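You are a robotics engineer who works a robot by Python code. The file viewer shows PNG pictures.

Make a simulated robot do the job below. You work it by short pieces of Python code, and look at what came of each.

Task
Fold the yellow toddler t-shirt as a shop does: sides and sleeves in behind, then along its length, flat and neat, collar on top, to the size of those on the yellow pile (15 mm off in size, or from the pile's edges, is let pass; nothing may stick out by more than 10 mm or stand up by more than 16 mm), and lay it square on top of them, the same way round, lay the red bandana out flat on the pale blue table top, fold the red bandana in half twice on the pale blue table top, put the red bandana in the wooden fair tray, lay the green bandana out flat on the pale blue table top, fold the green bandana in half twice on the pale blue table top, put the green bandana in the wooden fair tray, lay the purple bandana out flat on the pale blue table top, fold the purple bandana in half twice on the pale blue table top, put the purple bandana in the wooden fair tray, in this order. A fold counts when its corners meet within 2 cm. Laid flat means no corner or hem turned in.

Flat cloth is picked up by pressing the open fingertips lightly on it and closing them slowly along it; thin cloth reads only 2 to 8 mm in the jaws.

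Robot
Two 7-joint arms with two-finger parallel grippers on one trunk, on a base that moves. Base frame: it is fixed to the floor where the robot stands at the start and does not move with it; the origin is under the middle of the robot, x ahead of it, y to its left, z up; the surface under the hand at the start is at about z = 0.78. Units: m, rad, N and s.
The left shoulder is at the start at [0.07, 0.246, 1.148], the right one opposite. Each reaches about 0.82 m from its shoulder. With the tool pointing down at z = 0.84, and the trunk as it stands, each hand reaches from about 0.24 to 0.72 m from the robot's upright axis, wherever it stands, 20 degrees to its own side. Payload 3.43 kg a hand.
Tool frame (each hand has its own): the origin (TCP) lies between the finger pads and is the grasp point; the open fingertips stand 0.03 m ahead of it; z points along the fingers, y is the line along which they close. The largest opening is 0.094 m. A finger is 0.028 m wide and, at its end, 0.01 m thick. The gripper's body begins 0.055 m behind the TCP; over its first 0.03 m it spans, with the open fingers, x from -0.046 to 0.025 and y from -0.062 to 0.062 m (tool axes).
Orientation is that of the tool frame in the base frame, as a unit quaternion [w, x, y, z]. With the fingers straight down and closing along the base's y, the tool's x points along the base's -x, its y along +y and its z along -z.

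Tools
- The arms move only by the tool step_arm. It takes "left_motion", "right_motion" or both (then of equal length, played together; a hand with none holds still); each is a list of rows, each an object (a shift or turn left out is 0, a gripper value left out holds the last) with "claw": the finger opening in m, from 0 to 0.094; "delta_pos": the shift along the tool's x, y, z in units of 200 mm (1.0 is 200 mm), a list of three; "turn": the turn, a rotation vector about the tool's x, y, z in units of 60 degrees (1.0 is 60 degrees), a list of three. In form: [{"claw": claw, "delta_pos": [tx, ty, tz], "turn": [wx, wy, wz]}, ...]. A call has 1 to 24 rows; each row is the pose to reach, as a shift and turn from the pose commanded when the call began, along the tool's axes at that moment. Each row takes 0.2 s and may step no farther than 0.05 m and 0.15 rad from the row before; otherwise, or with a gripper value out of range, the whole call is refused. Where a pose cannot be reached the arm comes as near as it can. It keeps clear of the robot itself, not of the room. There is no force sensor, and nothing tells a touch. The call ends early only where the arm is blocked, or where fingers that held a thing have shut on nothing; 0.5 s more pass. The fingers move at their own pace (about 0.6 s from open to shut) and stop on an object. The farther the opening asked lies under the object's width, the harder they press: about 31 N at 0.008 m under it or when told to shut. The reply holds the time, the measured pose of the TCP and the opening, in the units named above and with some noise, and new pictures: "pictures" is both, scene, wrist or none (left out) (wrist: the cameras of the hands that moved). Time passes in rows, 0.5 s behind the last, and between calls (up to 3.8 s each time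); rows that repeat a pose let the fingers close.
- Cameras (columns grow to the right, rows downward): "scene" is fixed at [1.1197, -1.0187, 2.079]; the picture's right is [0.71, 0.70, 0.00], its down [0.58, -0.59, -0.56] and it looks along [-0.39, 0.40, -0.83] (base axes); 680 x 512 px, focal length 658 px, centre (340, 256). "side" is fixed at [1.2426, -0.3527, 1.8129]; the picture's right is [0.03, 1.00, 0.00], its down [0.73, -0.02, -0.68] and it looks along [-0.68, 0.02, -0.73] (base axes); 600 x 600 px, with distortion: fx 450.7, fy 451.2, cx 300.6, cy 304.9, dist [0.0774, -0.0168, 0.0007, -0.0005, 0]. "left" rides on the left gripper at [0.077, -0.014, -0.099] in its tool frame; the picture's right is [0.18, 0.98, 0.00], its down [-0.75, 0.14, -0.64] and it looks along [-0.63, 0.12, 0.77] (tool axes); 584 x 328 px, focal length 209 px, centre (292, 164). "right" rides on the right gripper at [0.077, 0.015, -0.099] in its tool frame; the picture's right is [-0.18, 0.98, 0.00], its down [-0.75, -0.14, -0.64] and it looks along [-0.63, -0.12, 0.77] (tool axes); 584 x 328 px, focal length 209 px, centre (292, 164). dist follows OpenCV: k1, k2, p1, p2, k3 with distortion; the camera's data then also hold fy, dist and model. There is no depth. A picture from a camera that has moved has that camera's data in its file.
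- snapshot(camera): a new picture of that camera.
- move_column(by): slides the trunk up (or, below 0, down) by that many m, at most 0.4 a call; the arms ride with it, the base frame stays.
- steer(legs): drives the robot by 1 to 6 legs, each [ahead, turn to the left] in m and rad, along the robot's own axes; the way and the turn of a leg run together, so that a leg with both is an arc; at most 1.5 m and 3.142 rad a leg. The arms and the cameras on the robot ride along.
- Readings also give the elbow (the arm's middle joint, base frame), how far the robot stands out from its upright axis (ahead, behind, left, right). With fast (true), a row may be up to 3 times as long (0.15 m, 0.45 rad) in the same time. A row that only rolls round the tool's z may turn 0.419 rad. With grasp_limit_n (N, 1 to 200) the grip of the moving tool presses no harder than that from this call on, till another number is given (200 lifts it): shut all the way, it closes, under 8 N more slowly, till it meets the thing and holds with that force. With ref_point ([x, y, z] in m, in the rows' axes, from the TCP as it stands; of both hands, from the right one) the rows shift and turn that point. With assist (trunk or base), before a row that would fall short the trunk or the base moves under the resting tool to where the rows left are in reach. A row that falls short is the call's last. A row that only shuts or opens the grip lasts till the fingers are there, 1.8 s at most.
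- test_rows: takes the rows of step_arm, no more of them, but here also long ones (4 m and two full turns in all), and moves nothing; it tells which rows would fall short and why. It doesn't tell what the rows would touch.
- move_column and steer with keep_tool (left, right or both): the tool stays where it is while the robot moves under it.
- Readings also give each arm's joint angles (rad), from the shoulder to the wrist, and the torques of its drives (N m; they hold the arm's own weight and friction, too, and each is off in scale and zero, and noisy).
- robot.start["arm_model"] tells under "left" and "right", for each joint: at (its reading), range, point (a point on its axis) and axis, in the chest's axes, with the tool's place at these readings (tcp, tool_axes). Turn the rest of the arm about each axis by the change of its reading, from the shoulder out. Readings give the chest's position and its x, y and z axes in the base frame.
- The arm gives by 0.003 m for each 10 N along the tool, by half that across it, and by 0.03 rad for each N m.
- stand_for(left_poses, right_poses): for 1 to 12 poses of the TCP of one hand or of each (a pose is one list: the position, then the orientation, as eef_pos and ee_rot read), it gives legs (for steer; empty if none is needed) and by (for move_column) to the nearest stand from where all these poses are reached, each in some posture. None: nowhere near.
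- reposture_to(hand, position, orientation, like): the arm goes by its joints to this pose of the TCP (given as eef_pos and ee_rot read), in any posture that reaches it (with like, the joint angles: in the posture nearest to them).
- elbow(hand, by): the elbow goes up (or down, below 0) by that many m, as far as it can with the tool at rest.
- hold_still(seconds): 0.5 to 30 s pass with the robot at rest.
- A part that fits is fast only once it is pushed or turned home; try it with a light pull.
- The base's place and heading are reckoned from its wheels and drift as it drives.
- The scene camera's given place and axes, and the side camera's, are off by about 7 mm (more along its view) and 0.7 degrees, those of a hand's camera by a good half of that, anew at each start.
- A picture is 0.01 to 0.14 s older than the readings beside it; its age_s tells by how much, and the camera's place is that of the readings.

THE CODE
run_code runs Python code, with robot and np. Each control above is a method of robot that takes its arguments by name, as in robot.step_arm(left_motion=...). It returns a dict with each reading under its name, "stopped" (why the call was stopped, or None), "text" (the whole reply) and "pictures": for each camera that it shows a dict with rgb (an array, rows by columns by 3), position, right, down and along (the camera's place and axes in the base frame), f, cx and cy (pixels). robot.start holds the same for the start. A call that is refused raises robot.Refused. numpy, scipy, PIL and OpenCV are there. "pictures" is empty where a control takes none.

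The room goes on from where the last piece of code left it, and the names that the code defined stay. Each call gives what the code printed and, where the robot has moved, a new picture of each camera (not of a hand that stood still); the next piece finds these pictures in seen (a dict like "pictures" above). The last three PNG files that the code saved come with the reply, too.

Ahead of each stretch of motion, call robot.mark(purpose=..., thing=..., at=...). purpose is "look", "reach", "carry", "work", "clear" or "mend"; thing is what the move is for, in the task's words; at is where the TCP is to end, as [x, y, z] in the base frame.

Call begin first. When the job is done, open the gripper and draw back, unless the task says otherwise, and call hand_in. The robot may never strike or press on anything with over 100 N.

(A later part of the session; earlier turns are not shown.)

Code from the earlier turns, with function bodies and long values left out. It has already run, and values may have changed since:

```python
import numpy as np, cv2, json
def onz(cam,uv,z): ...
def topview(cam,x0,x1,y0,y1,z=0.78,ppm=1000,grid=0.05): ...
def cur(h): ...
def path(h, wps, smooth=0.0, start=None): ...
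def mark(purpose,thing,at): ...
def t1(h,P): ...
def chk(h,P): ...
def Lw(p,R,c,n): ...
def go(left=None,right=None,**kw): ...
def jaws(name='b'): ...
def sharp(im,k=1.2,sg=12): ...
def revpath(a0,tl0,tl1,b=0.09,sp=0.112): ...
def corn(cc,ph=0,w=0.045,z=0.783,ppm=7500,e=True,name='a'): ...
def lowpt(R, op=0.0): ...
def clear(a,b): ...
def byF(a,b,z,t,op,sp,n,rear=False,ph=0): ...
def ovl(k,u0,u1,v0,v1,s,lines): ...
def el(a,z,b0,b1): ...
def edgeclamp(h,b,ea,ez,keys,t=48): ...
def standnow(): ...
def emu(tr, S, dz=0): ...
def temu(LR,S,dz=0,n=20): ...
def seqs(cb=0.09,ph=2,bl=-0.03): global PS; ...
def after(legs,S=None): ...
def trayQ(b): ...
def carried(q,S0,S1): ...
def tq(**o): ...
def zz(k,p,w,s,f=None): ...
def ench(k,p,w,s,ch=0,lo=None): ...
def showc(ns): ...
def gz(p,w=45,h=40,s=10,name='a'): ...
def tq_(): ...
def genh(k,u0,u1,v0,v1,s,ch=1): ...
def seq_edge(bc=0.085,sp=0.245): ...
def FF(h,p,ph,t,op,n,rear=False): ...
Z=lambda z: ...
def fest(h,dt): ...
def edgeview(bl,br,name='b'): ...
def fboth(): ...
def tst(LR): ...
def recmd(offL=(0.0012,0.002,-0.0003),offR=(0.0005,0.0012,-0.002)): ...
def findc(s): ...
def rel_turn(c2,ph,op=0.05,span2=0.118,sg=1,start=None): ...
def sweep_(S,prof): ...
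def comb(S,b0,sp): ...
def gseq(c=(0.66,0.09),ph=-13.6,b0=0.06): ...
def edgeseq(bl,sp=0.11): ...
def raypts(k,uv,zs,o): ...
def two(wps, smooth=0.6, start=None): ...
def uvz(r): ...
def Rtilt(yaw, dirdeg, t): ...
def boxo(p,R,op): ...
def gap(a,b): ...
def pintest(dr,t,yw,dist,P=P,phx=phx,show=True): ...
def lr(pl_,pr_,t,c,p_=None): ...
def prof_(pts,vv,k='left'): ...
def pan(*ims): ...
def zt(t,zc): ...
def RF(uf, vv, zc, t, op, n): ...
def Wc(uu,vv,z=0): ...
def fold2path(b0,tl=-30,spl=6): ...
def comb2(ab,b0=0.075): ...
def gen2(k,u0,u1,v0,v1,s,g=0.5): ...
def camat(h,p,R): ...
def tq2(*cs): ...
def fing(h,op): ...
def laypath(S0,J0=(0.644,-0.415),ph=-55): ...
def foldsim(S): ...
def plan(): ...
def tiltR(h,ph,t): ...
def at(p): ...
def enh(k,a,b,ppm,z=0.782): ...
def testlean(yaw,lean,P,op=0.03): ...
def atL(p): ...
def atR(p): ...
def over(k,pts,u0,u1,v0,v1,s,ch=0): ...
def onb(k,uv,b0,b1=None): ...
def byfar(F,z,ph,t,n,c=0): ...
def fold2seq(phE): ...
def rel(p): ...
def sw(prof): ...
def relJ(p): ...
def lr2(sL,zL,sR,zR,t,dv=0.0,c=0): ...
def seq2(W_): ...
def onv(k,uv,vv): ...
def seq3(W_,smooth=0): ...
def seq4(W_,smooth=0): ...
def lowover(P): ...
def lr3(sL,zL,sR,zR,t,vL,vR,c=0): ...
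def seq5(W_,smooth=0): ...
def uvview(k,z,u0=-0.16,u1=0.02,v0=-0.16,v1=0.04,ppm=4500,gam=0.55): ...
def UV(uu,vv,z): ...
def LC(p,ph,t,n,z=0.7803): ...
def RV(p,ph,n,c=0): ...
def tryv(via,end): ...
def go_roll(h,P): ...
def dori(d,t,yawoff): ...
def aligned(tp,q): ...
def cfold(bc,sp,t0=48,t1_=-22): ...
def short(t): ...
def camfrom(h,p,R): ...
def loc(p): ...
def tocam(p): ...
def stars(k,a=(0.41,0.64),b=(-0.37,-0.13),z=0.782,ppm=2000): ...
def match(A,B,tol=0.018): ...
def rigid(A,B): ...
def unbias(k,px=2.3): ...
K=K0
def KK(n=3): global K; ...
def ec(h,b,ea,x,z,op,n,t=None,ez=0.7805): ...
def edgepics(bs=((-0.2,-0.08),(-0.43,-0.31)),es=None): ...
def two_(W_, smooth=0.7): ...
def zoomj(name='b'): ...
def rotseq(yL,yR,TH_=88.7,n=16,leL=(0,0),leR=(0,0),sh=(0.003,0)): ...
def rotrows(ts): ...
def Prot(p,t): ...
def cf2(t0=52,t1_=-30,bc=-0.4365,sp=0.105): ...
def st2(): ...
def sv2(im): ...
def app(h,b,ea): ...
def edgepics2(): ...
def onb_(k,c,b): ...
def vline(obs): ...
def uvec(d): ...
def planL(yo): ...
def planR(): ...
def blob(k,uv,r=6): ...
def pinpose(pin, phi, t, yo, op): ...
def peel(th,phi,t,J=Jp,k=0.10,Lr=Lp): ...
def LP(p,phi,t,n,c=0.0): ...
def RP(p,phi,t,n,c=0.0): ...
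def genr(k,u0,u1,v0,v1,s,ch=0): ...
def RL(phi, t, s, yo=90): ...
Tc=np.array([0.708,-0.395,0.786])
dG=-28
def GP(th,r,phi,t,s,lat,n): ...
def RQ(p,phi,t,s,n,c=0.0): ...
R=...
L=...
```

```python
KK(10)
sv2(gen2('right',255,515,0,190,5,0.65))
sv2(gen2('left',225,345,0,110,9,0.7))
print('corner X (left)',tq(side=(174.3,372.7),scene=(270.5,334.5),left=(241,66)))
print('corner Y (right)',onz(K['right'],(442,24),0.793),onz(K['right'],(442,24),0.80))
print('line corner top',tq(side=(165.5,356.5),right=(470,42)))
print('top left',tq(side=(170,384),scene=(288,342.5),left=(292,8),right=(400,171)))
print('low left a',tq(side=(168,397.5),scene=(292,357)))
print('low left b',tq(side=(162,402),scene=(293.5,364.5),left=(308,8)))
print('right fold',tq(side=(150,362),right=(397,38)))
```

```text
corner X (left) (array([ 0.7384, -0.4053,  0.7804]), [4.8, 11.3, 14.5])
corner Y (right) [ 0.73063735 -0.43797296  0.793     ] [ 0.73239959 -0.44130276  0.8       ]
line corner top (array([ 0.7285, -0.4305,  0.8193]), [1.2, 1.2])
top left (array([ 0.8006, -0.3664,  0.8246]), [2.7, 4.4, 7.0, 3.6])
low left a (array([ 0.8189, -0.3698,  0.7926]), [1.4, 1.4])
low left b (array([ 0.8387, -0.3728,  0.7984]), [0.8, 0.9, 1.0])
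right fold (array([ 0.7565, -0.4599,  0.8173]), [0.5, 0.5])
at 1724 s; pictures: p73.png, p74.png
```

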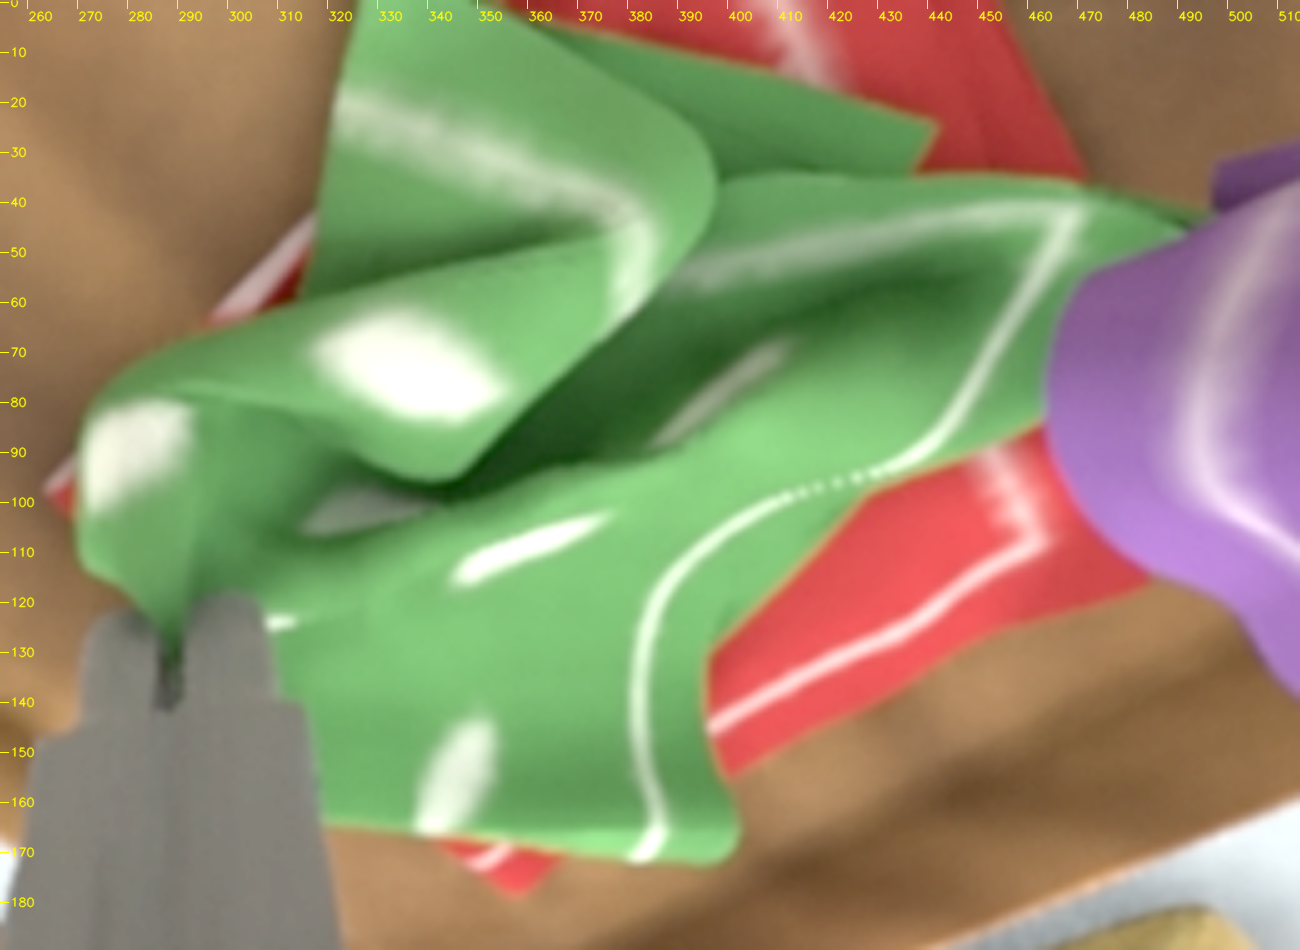

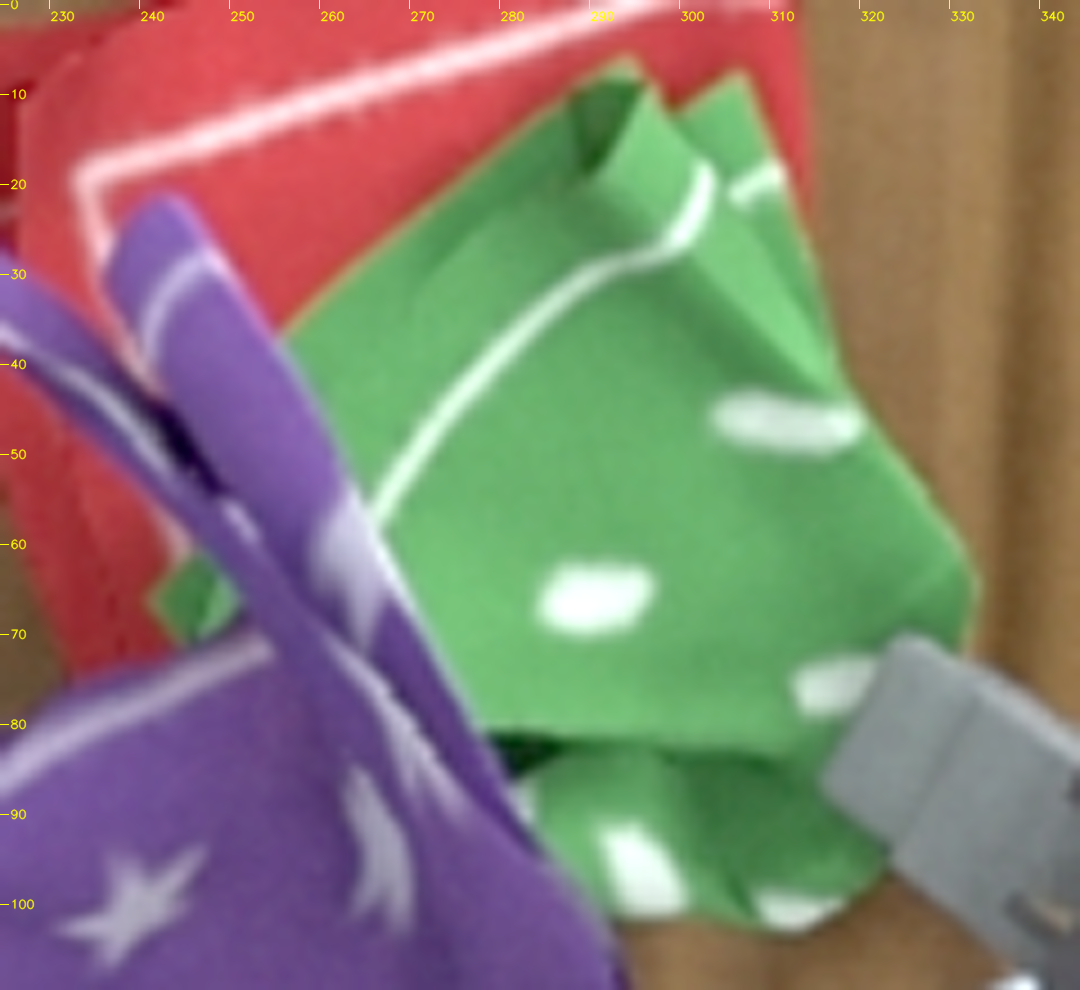

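```python
for nm,uv in (('Y',(442,24)),('Yhem',(365,5)),('fold edge top',(326,0)),('fold edge',(314,58)),('line R',(322,20)),('bulge',(270,90)),('lobe',(345,96))):
    print(nm,[onz(K['right'],uv,z).round(3)[:2] for z in (0.788,0.80,0.812)])
print(tq(side=(174.3,372.7),scene=(270.5,334.5)),[onz(K['left'],(241,66),z).round(3) for z in (0.793,0.80,0.81,0.82)],[onz(K['side'],(174.3,372.7),z).round(3) for z in (0.793,0.80,0.81)])
sv2(np.hstack([topview(K[k],0.66,0.90,-0.56,-0.32,0.80,2000,0.02) for k in ('side','left','right')]))
sv2(sharp(gen2('side',118,182,350,410,15,0.8),0.8,15))
```

```text
Y [array([ 0.729, -0.436]), array([ 0.732, -0.441]), array([ 0.735, -0.447])]
Yhem [array([ 0.759, -0.48 ]), array([ 0.76 , -0.482]), array([ 0.761, -0.485])]
fold edge top [array([ 0.775, -0.499]), array([ 0.775, -0.5  ]), array([ 0.775, -0.502])]
fold edge [array([ 0.803, -0.479]), array([ 0.801, -0.482]), array([ 0.799, -0.484])]
line R [array([ 0.784, -0.493]), array([ 0.783, -0.494]), array([ 0.782, -0.496])]
bulge [array([ 0.846, -0.486]), array([ 0.841, -0.488]), array([ 0.836, -0.49 ])]
lobe [array([ 0.804, -0.439]), array([ 0.802, -0.444]), array([ 0.8 , -0.45])]
(array([ 0.7491, -0.3956,  0.7927]), [0.6, 0.6]) [array([ 0.729, -0.414,  0.793]), array([ 0.727, -0.411,  0.8  ]), array([ 0.725, -0.406,  0.81 ]), array([ 0.722, -0.402,  0.82 ])] [array([ 0.75 , -0.395,  0.793]), array([ 0.754, -0.391,  0.8  ]), array([ 0.759, -0.386,  0.81 ])]
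at 1724 s; pictures: p75.png, p76.png
```

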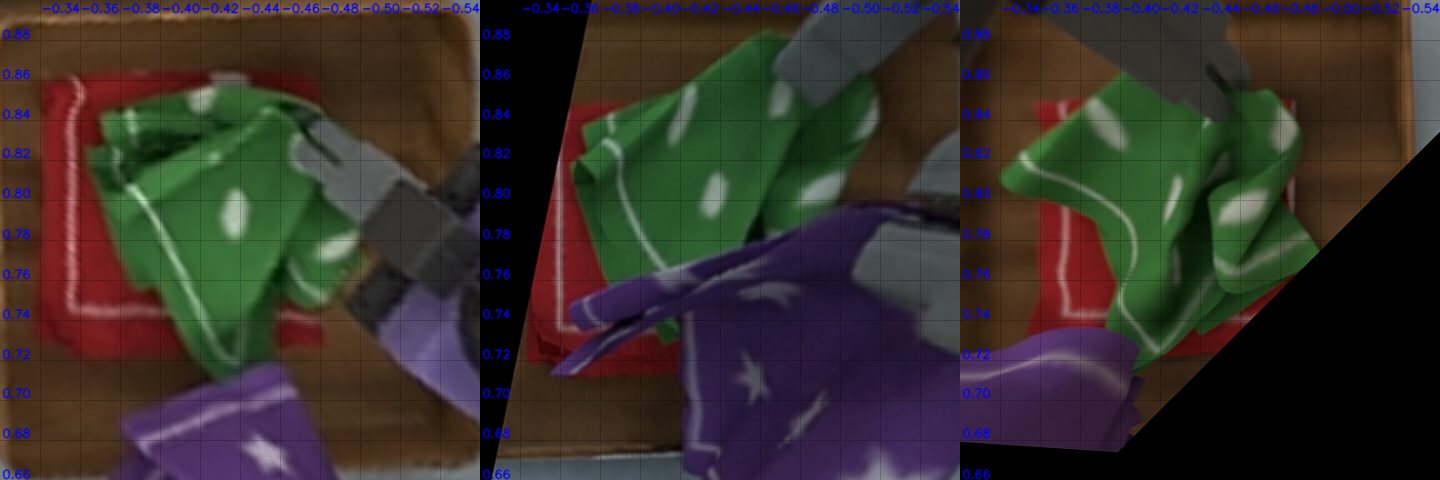

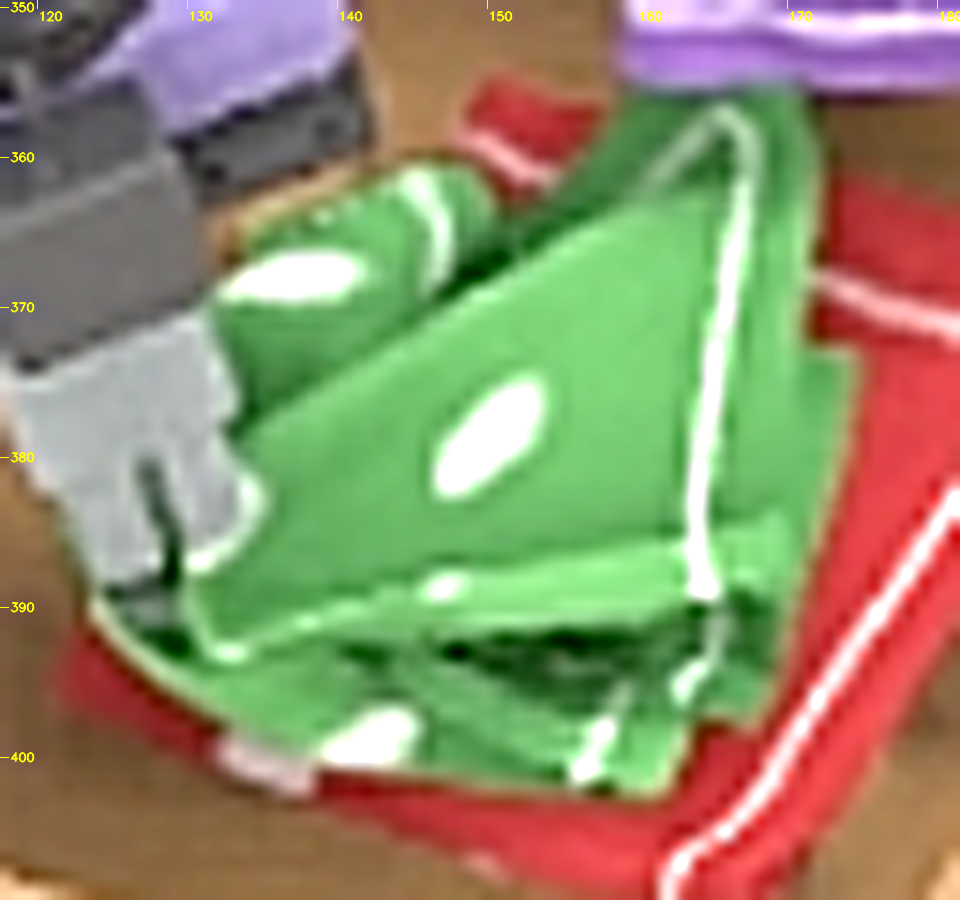

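```python
R=path('right',[RQ((0.846,-0.482,0.822),-42,5,0,3),RQ((0.849,-0.497,0.803),-48,6,0,3),RQ((0.849,-0.497,0.803),-48,6,0,2,0.018),RQ((0.849,-0.497,0.812),-48,6,0,1,0.022),RQ((0.835,-0.492,0.86),-60,3,0,4,0.03),RQ((0.815,-0.495,0.875),-90,0,0,4,0.04)],0.4)
print(t1('right',R),min(gap(cur('left'),r) for r in R),chk('right',R))
mark('mend','green bandana',R[-1][0])
go(None,R)
KK(8)
sv2(np.vstack([gen2('left',200,400,0,130,4,0.6),gen2('right',190,457,0,190,3,0.6)[:,:800]]))
sv2(sharp(gen2('side',105,205,320,415,10,0.8),0.8,10))
sv2(sharp(gen2('scene',205,315,295,400,9,0.8),0.8,9))
```

```text
every row is in reach 0.055 [0.012 0.132]
right at [ 0.815  -0.4959  0.906 ] off mm [-0.  -0.9  1. ] rot [-0.002  0.002 -0.001] grip 0.04 q [ 1.78 -0.12  0.45  0.94 -0.22 -1.1   0.51]
at 1728 s; pictures: scene, right, side, p77.png, p78.png, p79.png
```

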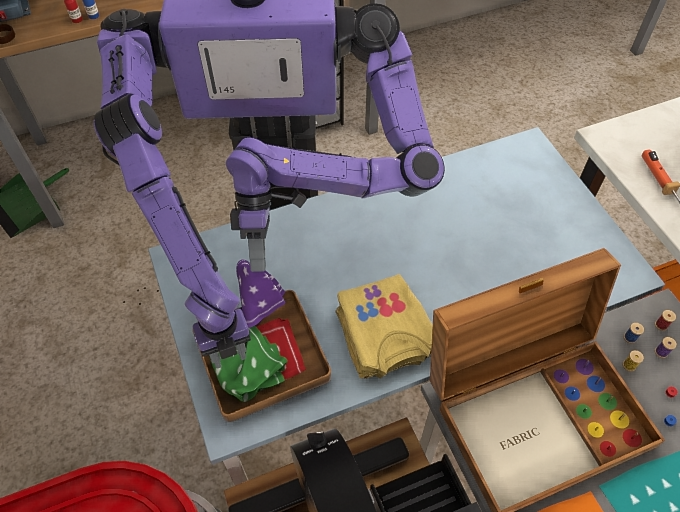

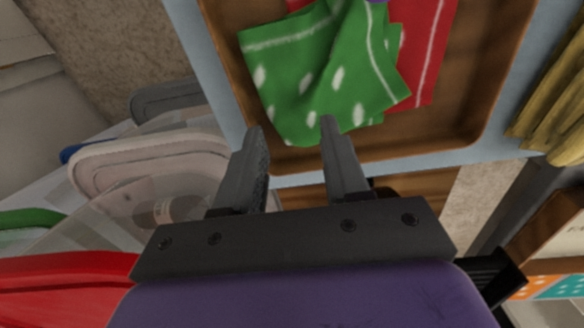

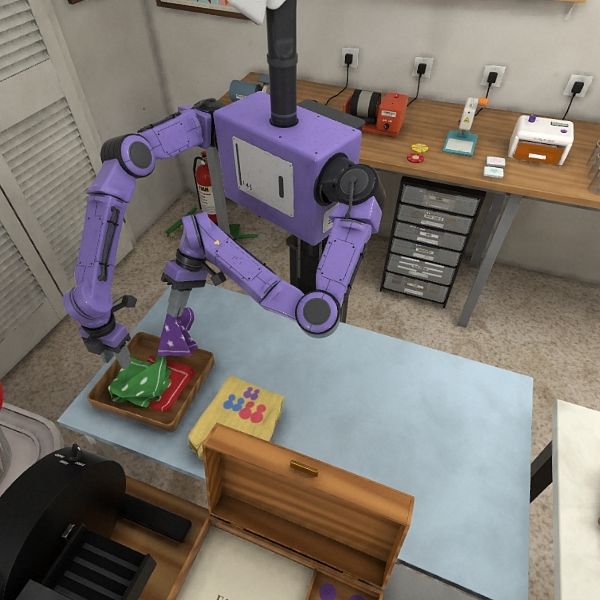

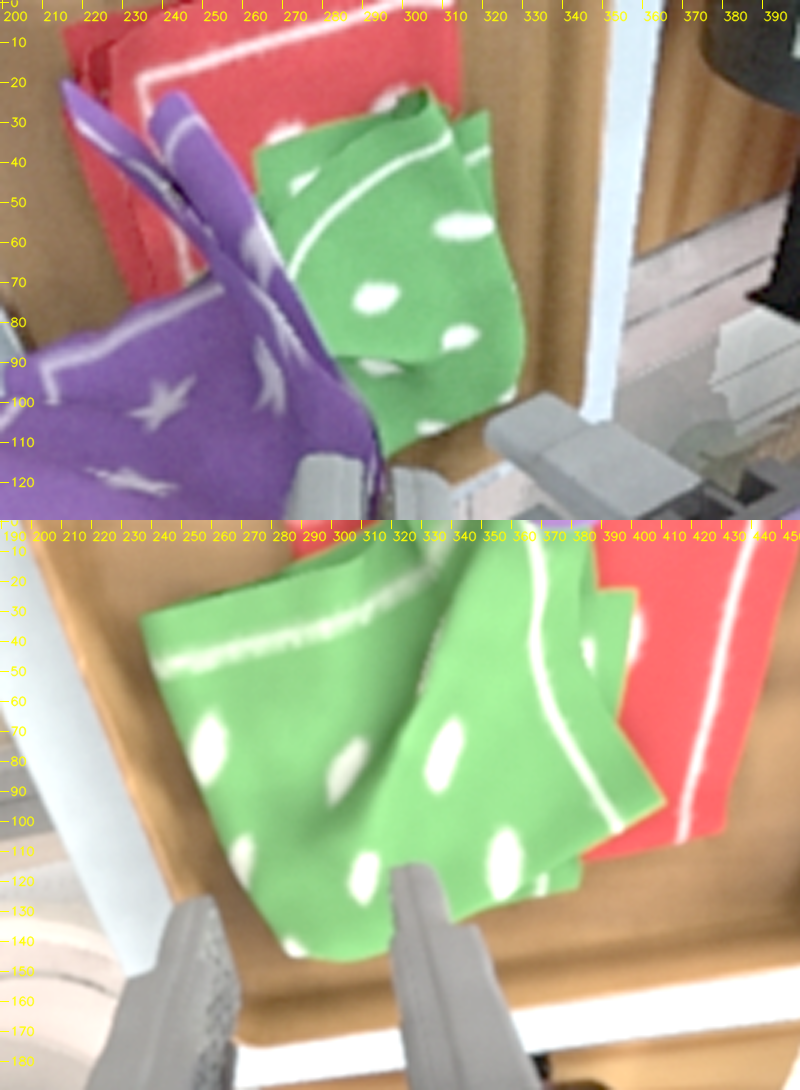

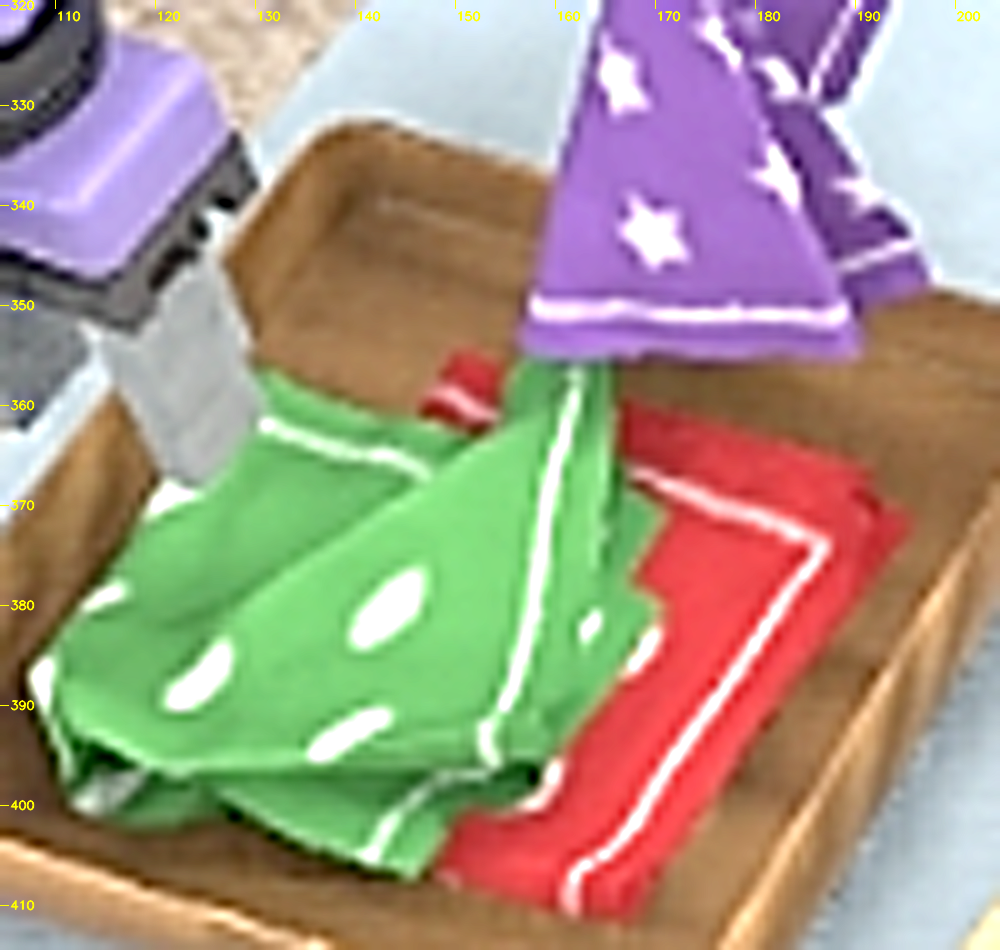

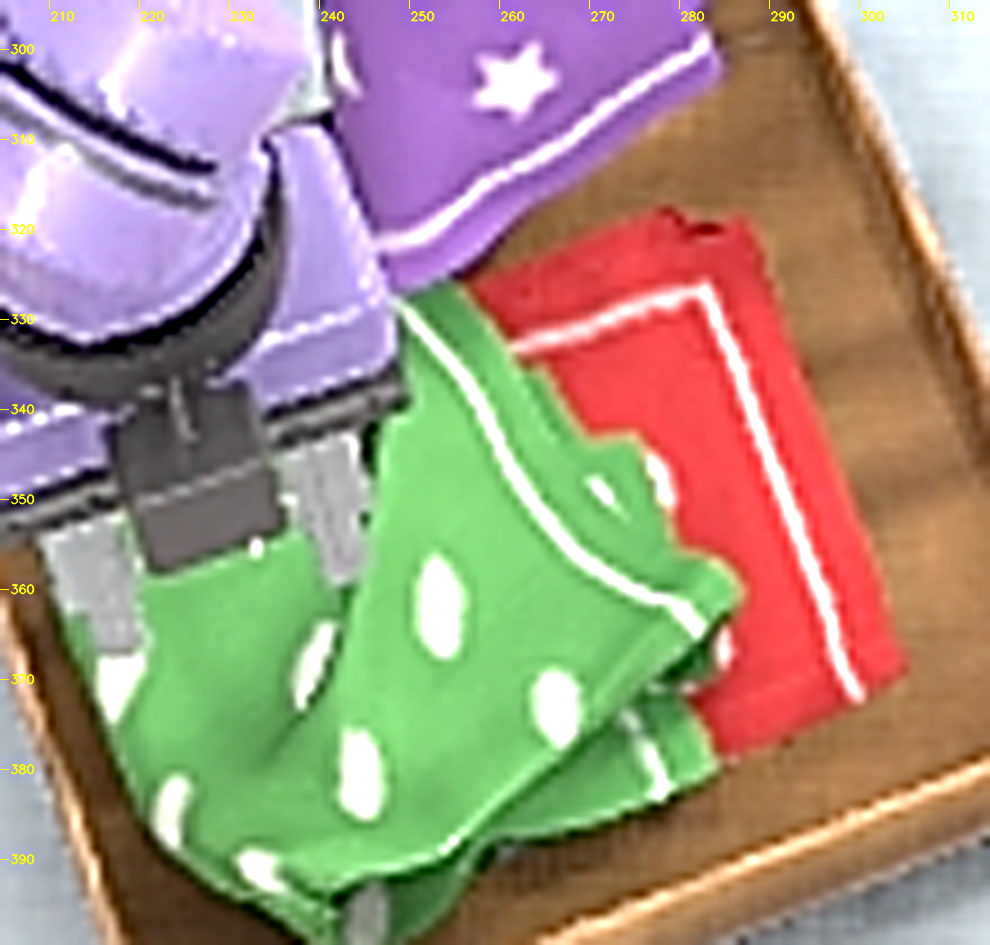

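```python
sv2(np.hstack([topview(K[k],0.68,0.90,-0.57,-0.33,0.797,2700,0.02) for k in ('scene','side')]))
sv2(np.hstack([topview(K[k],0.68,0.90,-0.57,-0.33,0.797,2700,0.02) for k in ('left','right')]))
sv2(gen2('right',225,425,0,155,6,0.65))
print('R',tq(right=(237,32),side=(130.5,356.5)))
print('edge spot1',tq(right=(259,76),side=(121.5,369.5),scene=(217.5,371)))
print('edge spot2',tq(right=(270,113),side=(114.5,379),scene=(223.5,384.5)))
print('G spot',tq(right=(288,142),side=(108.5,387.5),scene=(233,391.5)))
print('X',tq(right=(402,23),side=(170.5,379.5),scene=(275.5,343),left=(263,36)))
print('Xspot',tq(right=(386,44),side=(163.5,382),scene=(271.5,349.5),left=(275,45)))
print('Z',tq(side=(171,371),scene=(265,335.5)))
print('topleft',tq(right=(411,93),scene=(287,360.5),left=(306,22)))
print('lowleft b',tq(right=(382,122),scene=(284,380),left=(321,27),side=(146,407)))
print('spot R',tq(right=(305,84),scene=(239.5,368.5)),'spot mid',tq(right=(311,118),scene=(244.5,380.5),side=(124.5,387)),'spot L',tq(right=(337,78),scene=(253.5,362),side=(143.3,380.3)))
```

```text
R (array([ 0.7525, -0.5296,  0.803 ]), [1.7, 1.7])
edge spot1 (array([ 0.7924, -0.5264,  0.798 ]), [2.3, 1.4, 1.3])
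edge spot2 (array([ 0.8278, -0.5229,  0.8032]), [1.0, 1.2, 1.4])
G spot (array([ 0.8582, -0.5096,  0.8179]), [1.4, 1.3, 0.9])
X (array([ 0.7718, -0.3918,  0.7906]), [1.8, 2.2, 0.4, 3.2])
Xspot (array([ 0.7853, -0.4049,  0.7932]), [1.5, 0.6, 1.0, 1.8])
Z (array([ 0.7466, -0.4075,  0.7914]), [0.8, 0.8])
topleft (array([ 0.8288, -0.3837,  0.8083]), [0.9, 0.4, 0.8])
lowleft b (array([ 0.8634, -0.4029,  0.7949]), [1.1, 1.2, 2.2, 1.2])
spot R (array([ 0.8057, -0.4822,  0.8021]), [0.5, 0.5]) spot mid (array([ 0.8391, -0.4808,  0.8081]), [0.2, 0.6, 0.6]) spot L (array([ 0.8043, -0.451 ,  0.8047]), [0.7, 0.6, 0.5])
at 1728 s; pictures: p80.png, p81.png, p82.png
```

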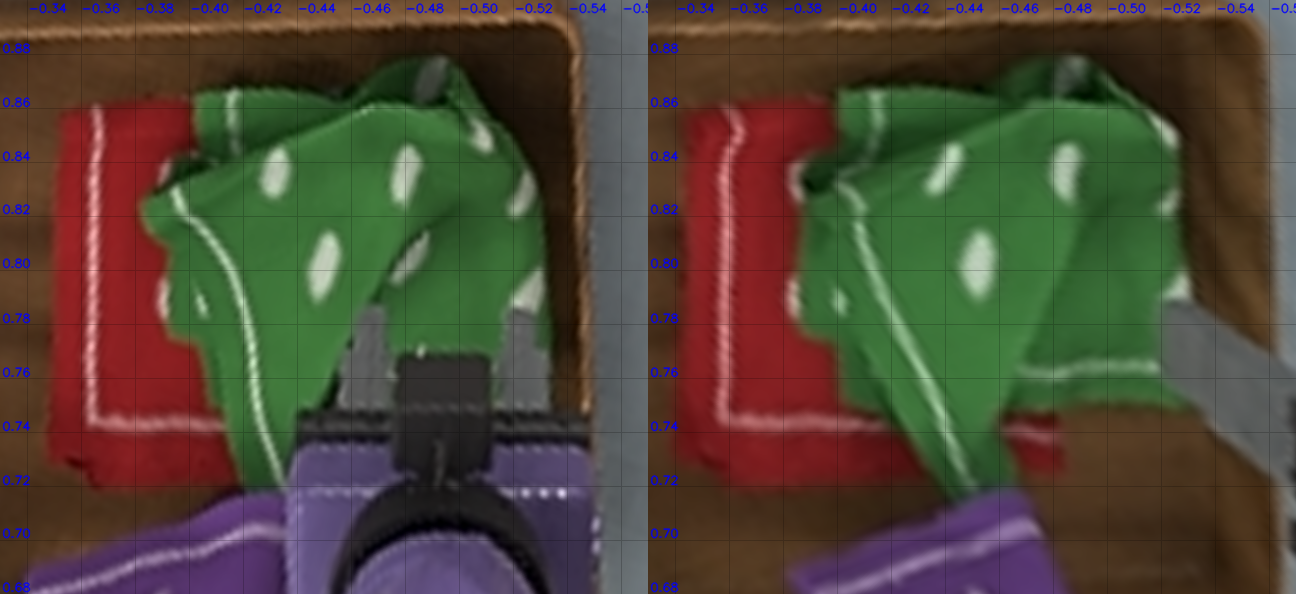

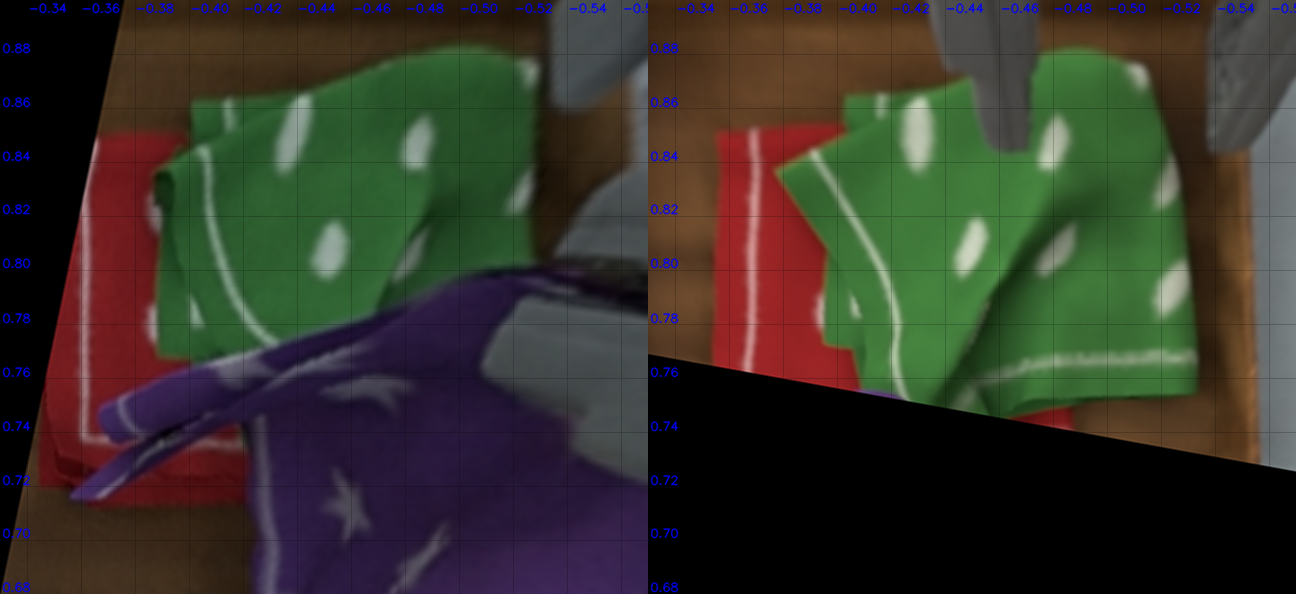

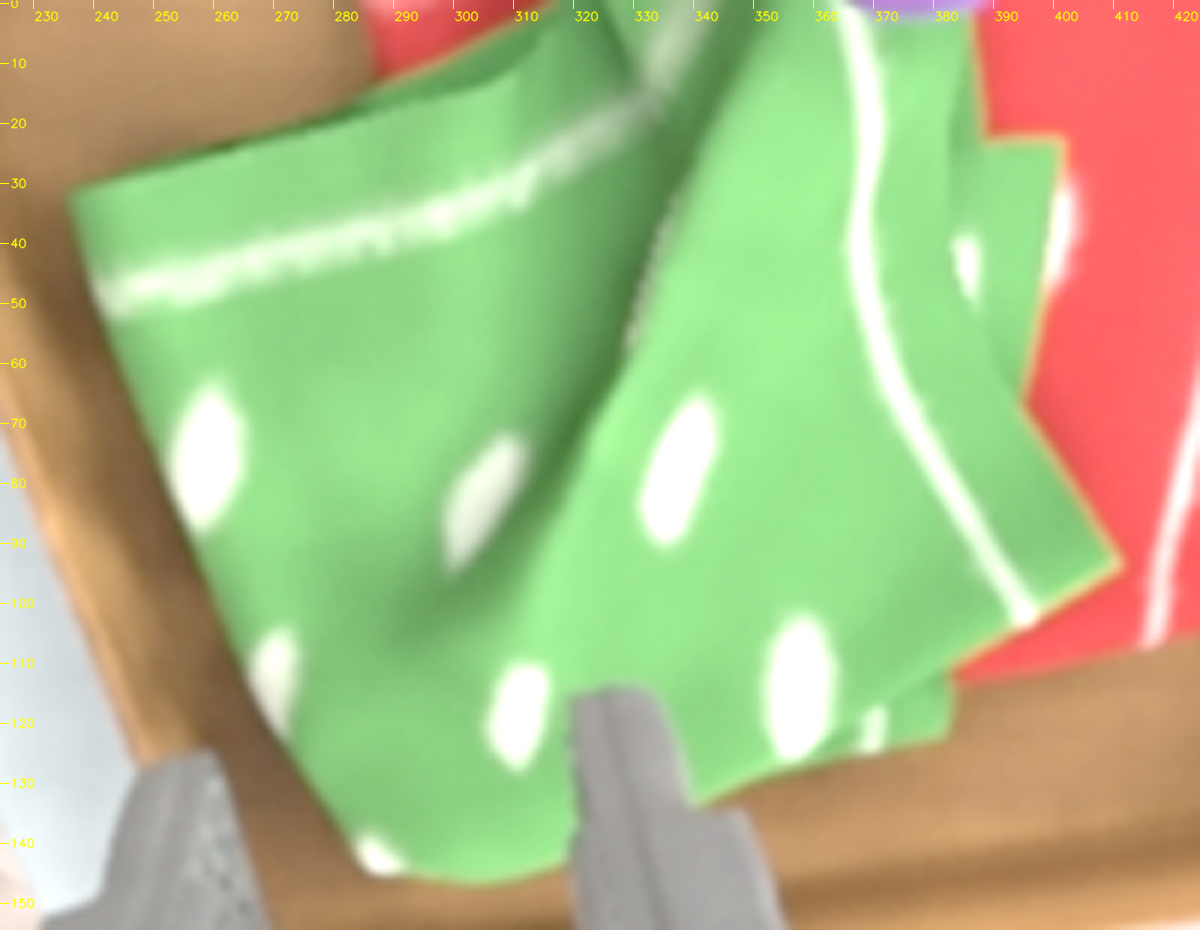

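```python
L=path('left',[LP((0.725,-0.355,0.980),-20,32,4),LP((0.757,-0.348,0.972),-22,32,4)],0.6)
R=path('right',[RQ((0.765,-0.535,0.87),-55,0,10,8,0.03)],0.6)
print(tst((L,R)),min(gap(l,r) for l,r in zip(L,R)))
mark('mend','green bandana',L[-1][0])
go(L,R)
KK(8)
sv2(np.vstack([gen2('left',160,360,0,130,5,0.6),gen2('right',230,480,0,150,4,0.6)]))
sv2(sharp(gen2('side',105,215,320,415,9,0.8),0.8,9))
sv2(sharp(gen2('scene',205,325,290,400,9,0.8),0.8,9))
```

```text
every row is in reach 0.069
left at [ 0.7424 -0.3431  0.9963] off mm [ 0.1 -1.1 -1.1] rot [-0.001  0.003 -0.008] grip 0.0038 q [ 0.93  0.56  1.95  2.06 -1.92 -2.    0.3 ]
right at [ 0.7597 -0.5382  0.901 ] off mm [-1.1 -0.2  1.5] rot [ 0.002 -0.002 -0.004] grip 0.031 q [ 1.94  0.19  0.5   1.44 -0.57 -0.68 -0.14]
at 1731 s; pictures: scene, right, left, side, p83.png, p84.png, p85.png
```

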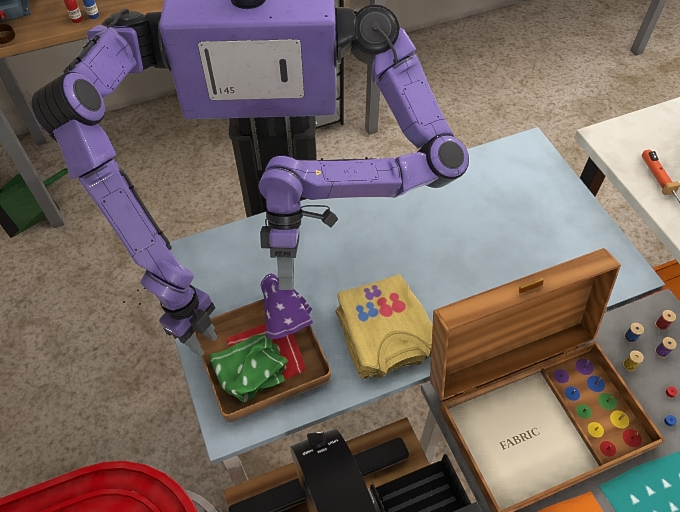

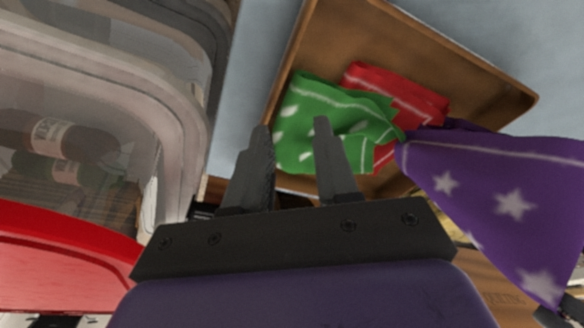

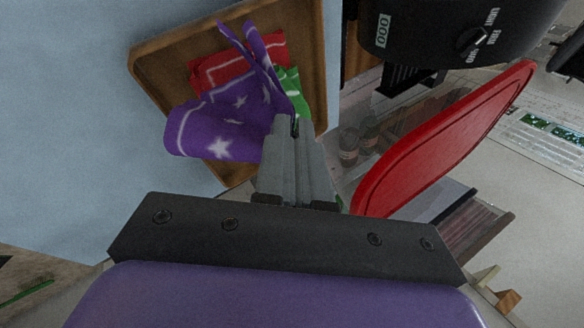

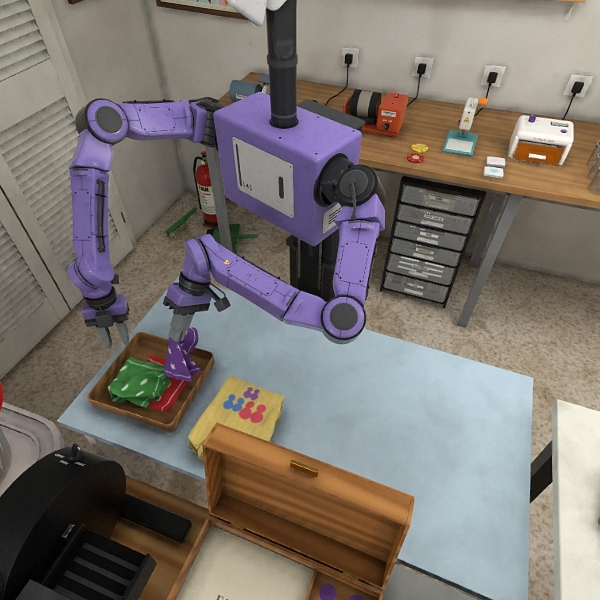

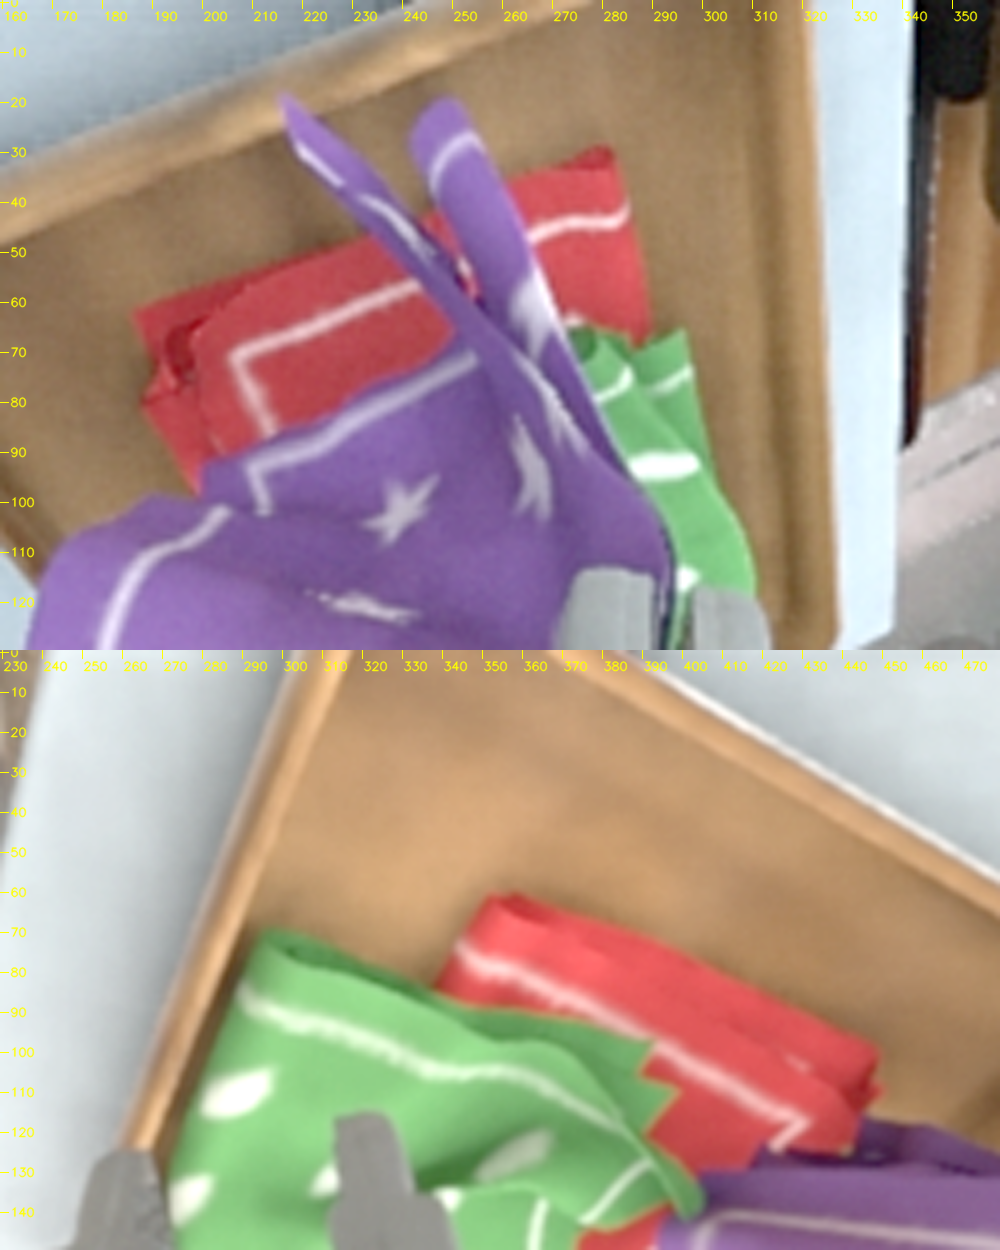

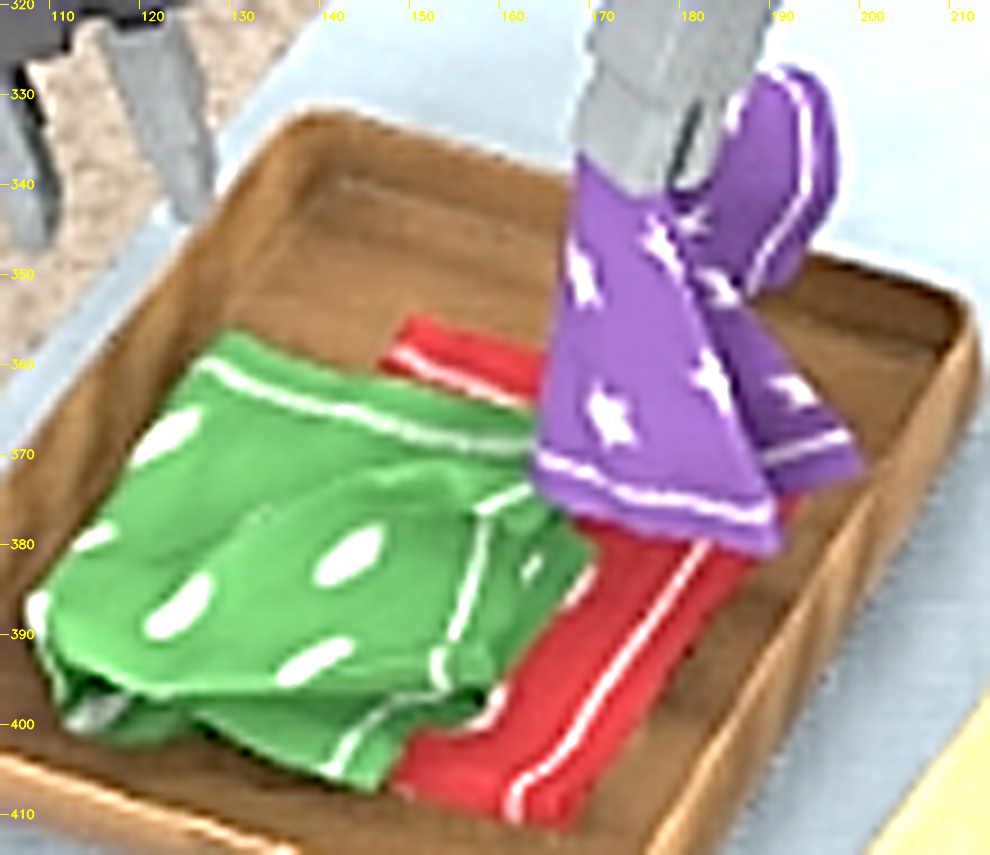

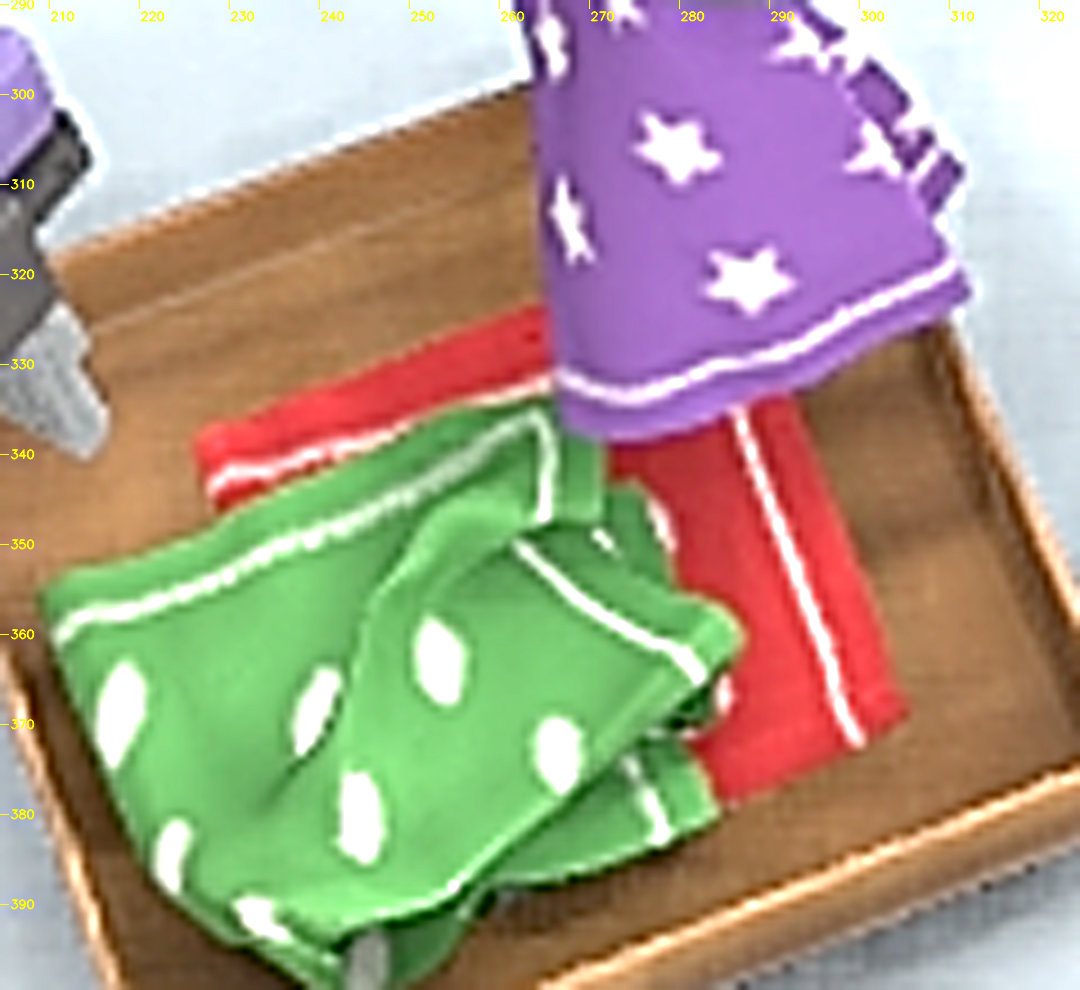

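```python
KK(12)
sv2(sharp(gen2('right',280,460,55,160,7,0.75),0.8,7))
sv2(genr('left',178,228,48,102,18))
for nm,uv in (('Y',(393,97)),('Z',(399,110)),('Rlow',(298,69)),('hem',(345,88))):print(nm,[onz(K['right'],uv,z).round(3)[:2] for z in (0.786,0.793,0.80)])
print('line corner',tq(right=(392,127.5),scene=(264.5,335.5)))
print('J',tq(right=(404,141),scene=(271,338)))
print('R top',tq(right=(292,73),scene=(208.5,355.5),side=(129.5,356)))
print('line end',tq(right=(289,86),scene=(211,360),side=(126.5,359.5)))
print('red a',tq(left=(186.5,62),right=(450,109)),'red b',tq(left=(188,80.5),right=(449,100)))
```

```text
Y [array([ 0.739, -0.424]), array([ 0.737, -0.43 ]), array([ 0.735, -0.435])]
Z [array([ 0.749, -0.405]), array([ 0.747, -0.411]), array([ 0.744, -0.417])]
Rlow [array([ 0.754, -0.531]), array([ 0.751, -0.533]), array([ 0.748, -0.535])]
hem [array([ 0.752, -0.478]), array([ 0.749, -0.482]), array([ 0.746, -0.485])]
line corner (array([ 0.7584, -0.4126,  0.8106]), [3.6, 3.6])
J (array([ 0.7674, -0.3975,  0.8164]), [2.5, 2.5])
R top (array([ 0.7513, -0.5358,  0.8002]), [3.2, 0.5, 2.8])
line end (array([ 0.7641, -0.5341,  0.8016]), [2.3, 0.7, 1.6])
red a (array([ 0.7243, -0.3475,  0.7824]), [1.0, 1.0]) red b (array([ 0.7153, -0.3653,  0.7876]), [1.3, 1.3])
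at 1731 s; pictures: p86.png, p87.png
```

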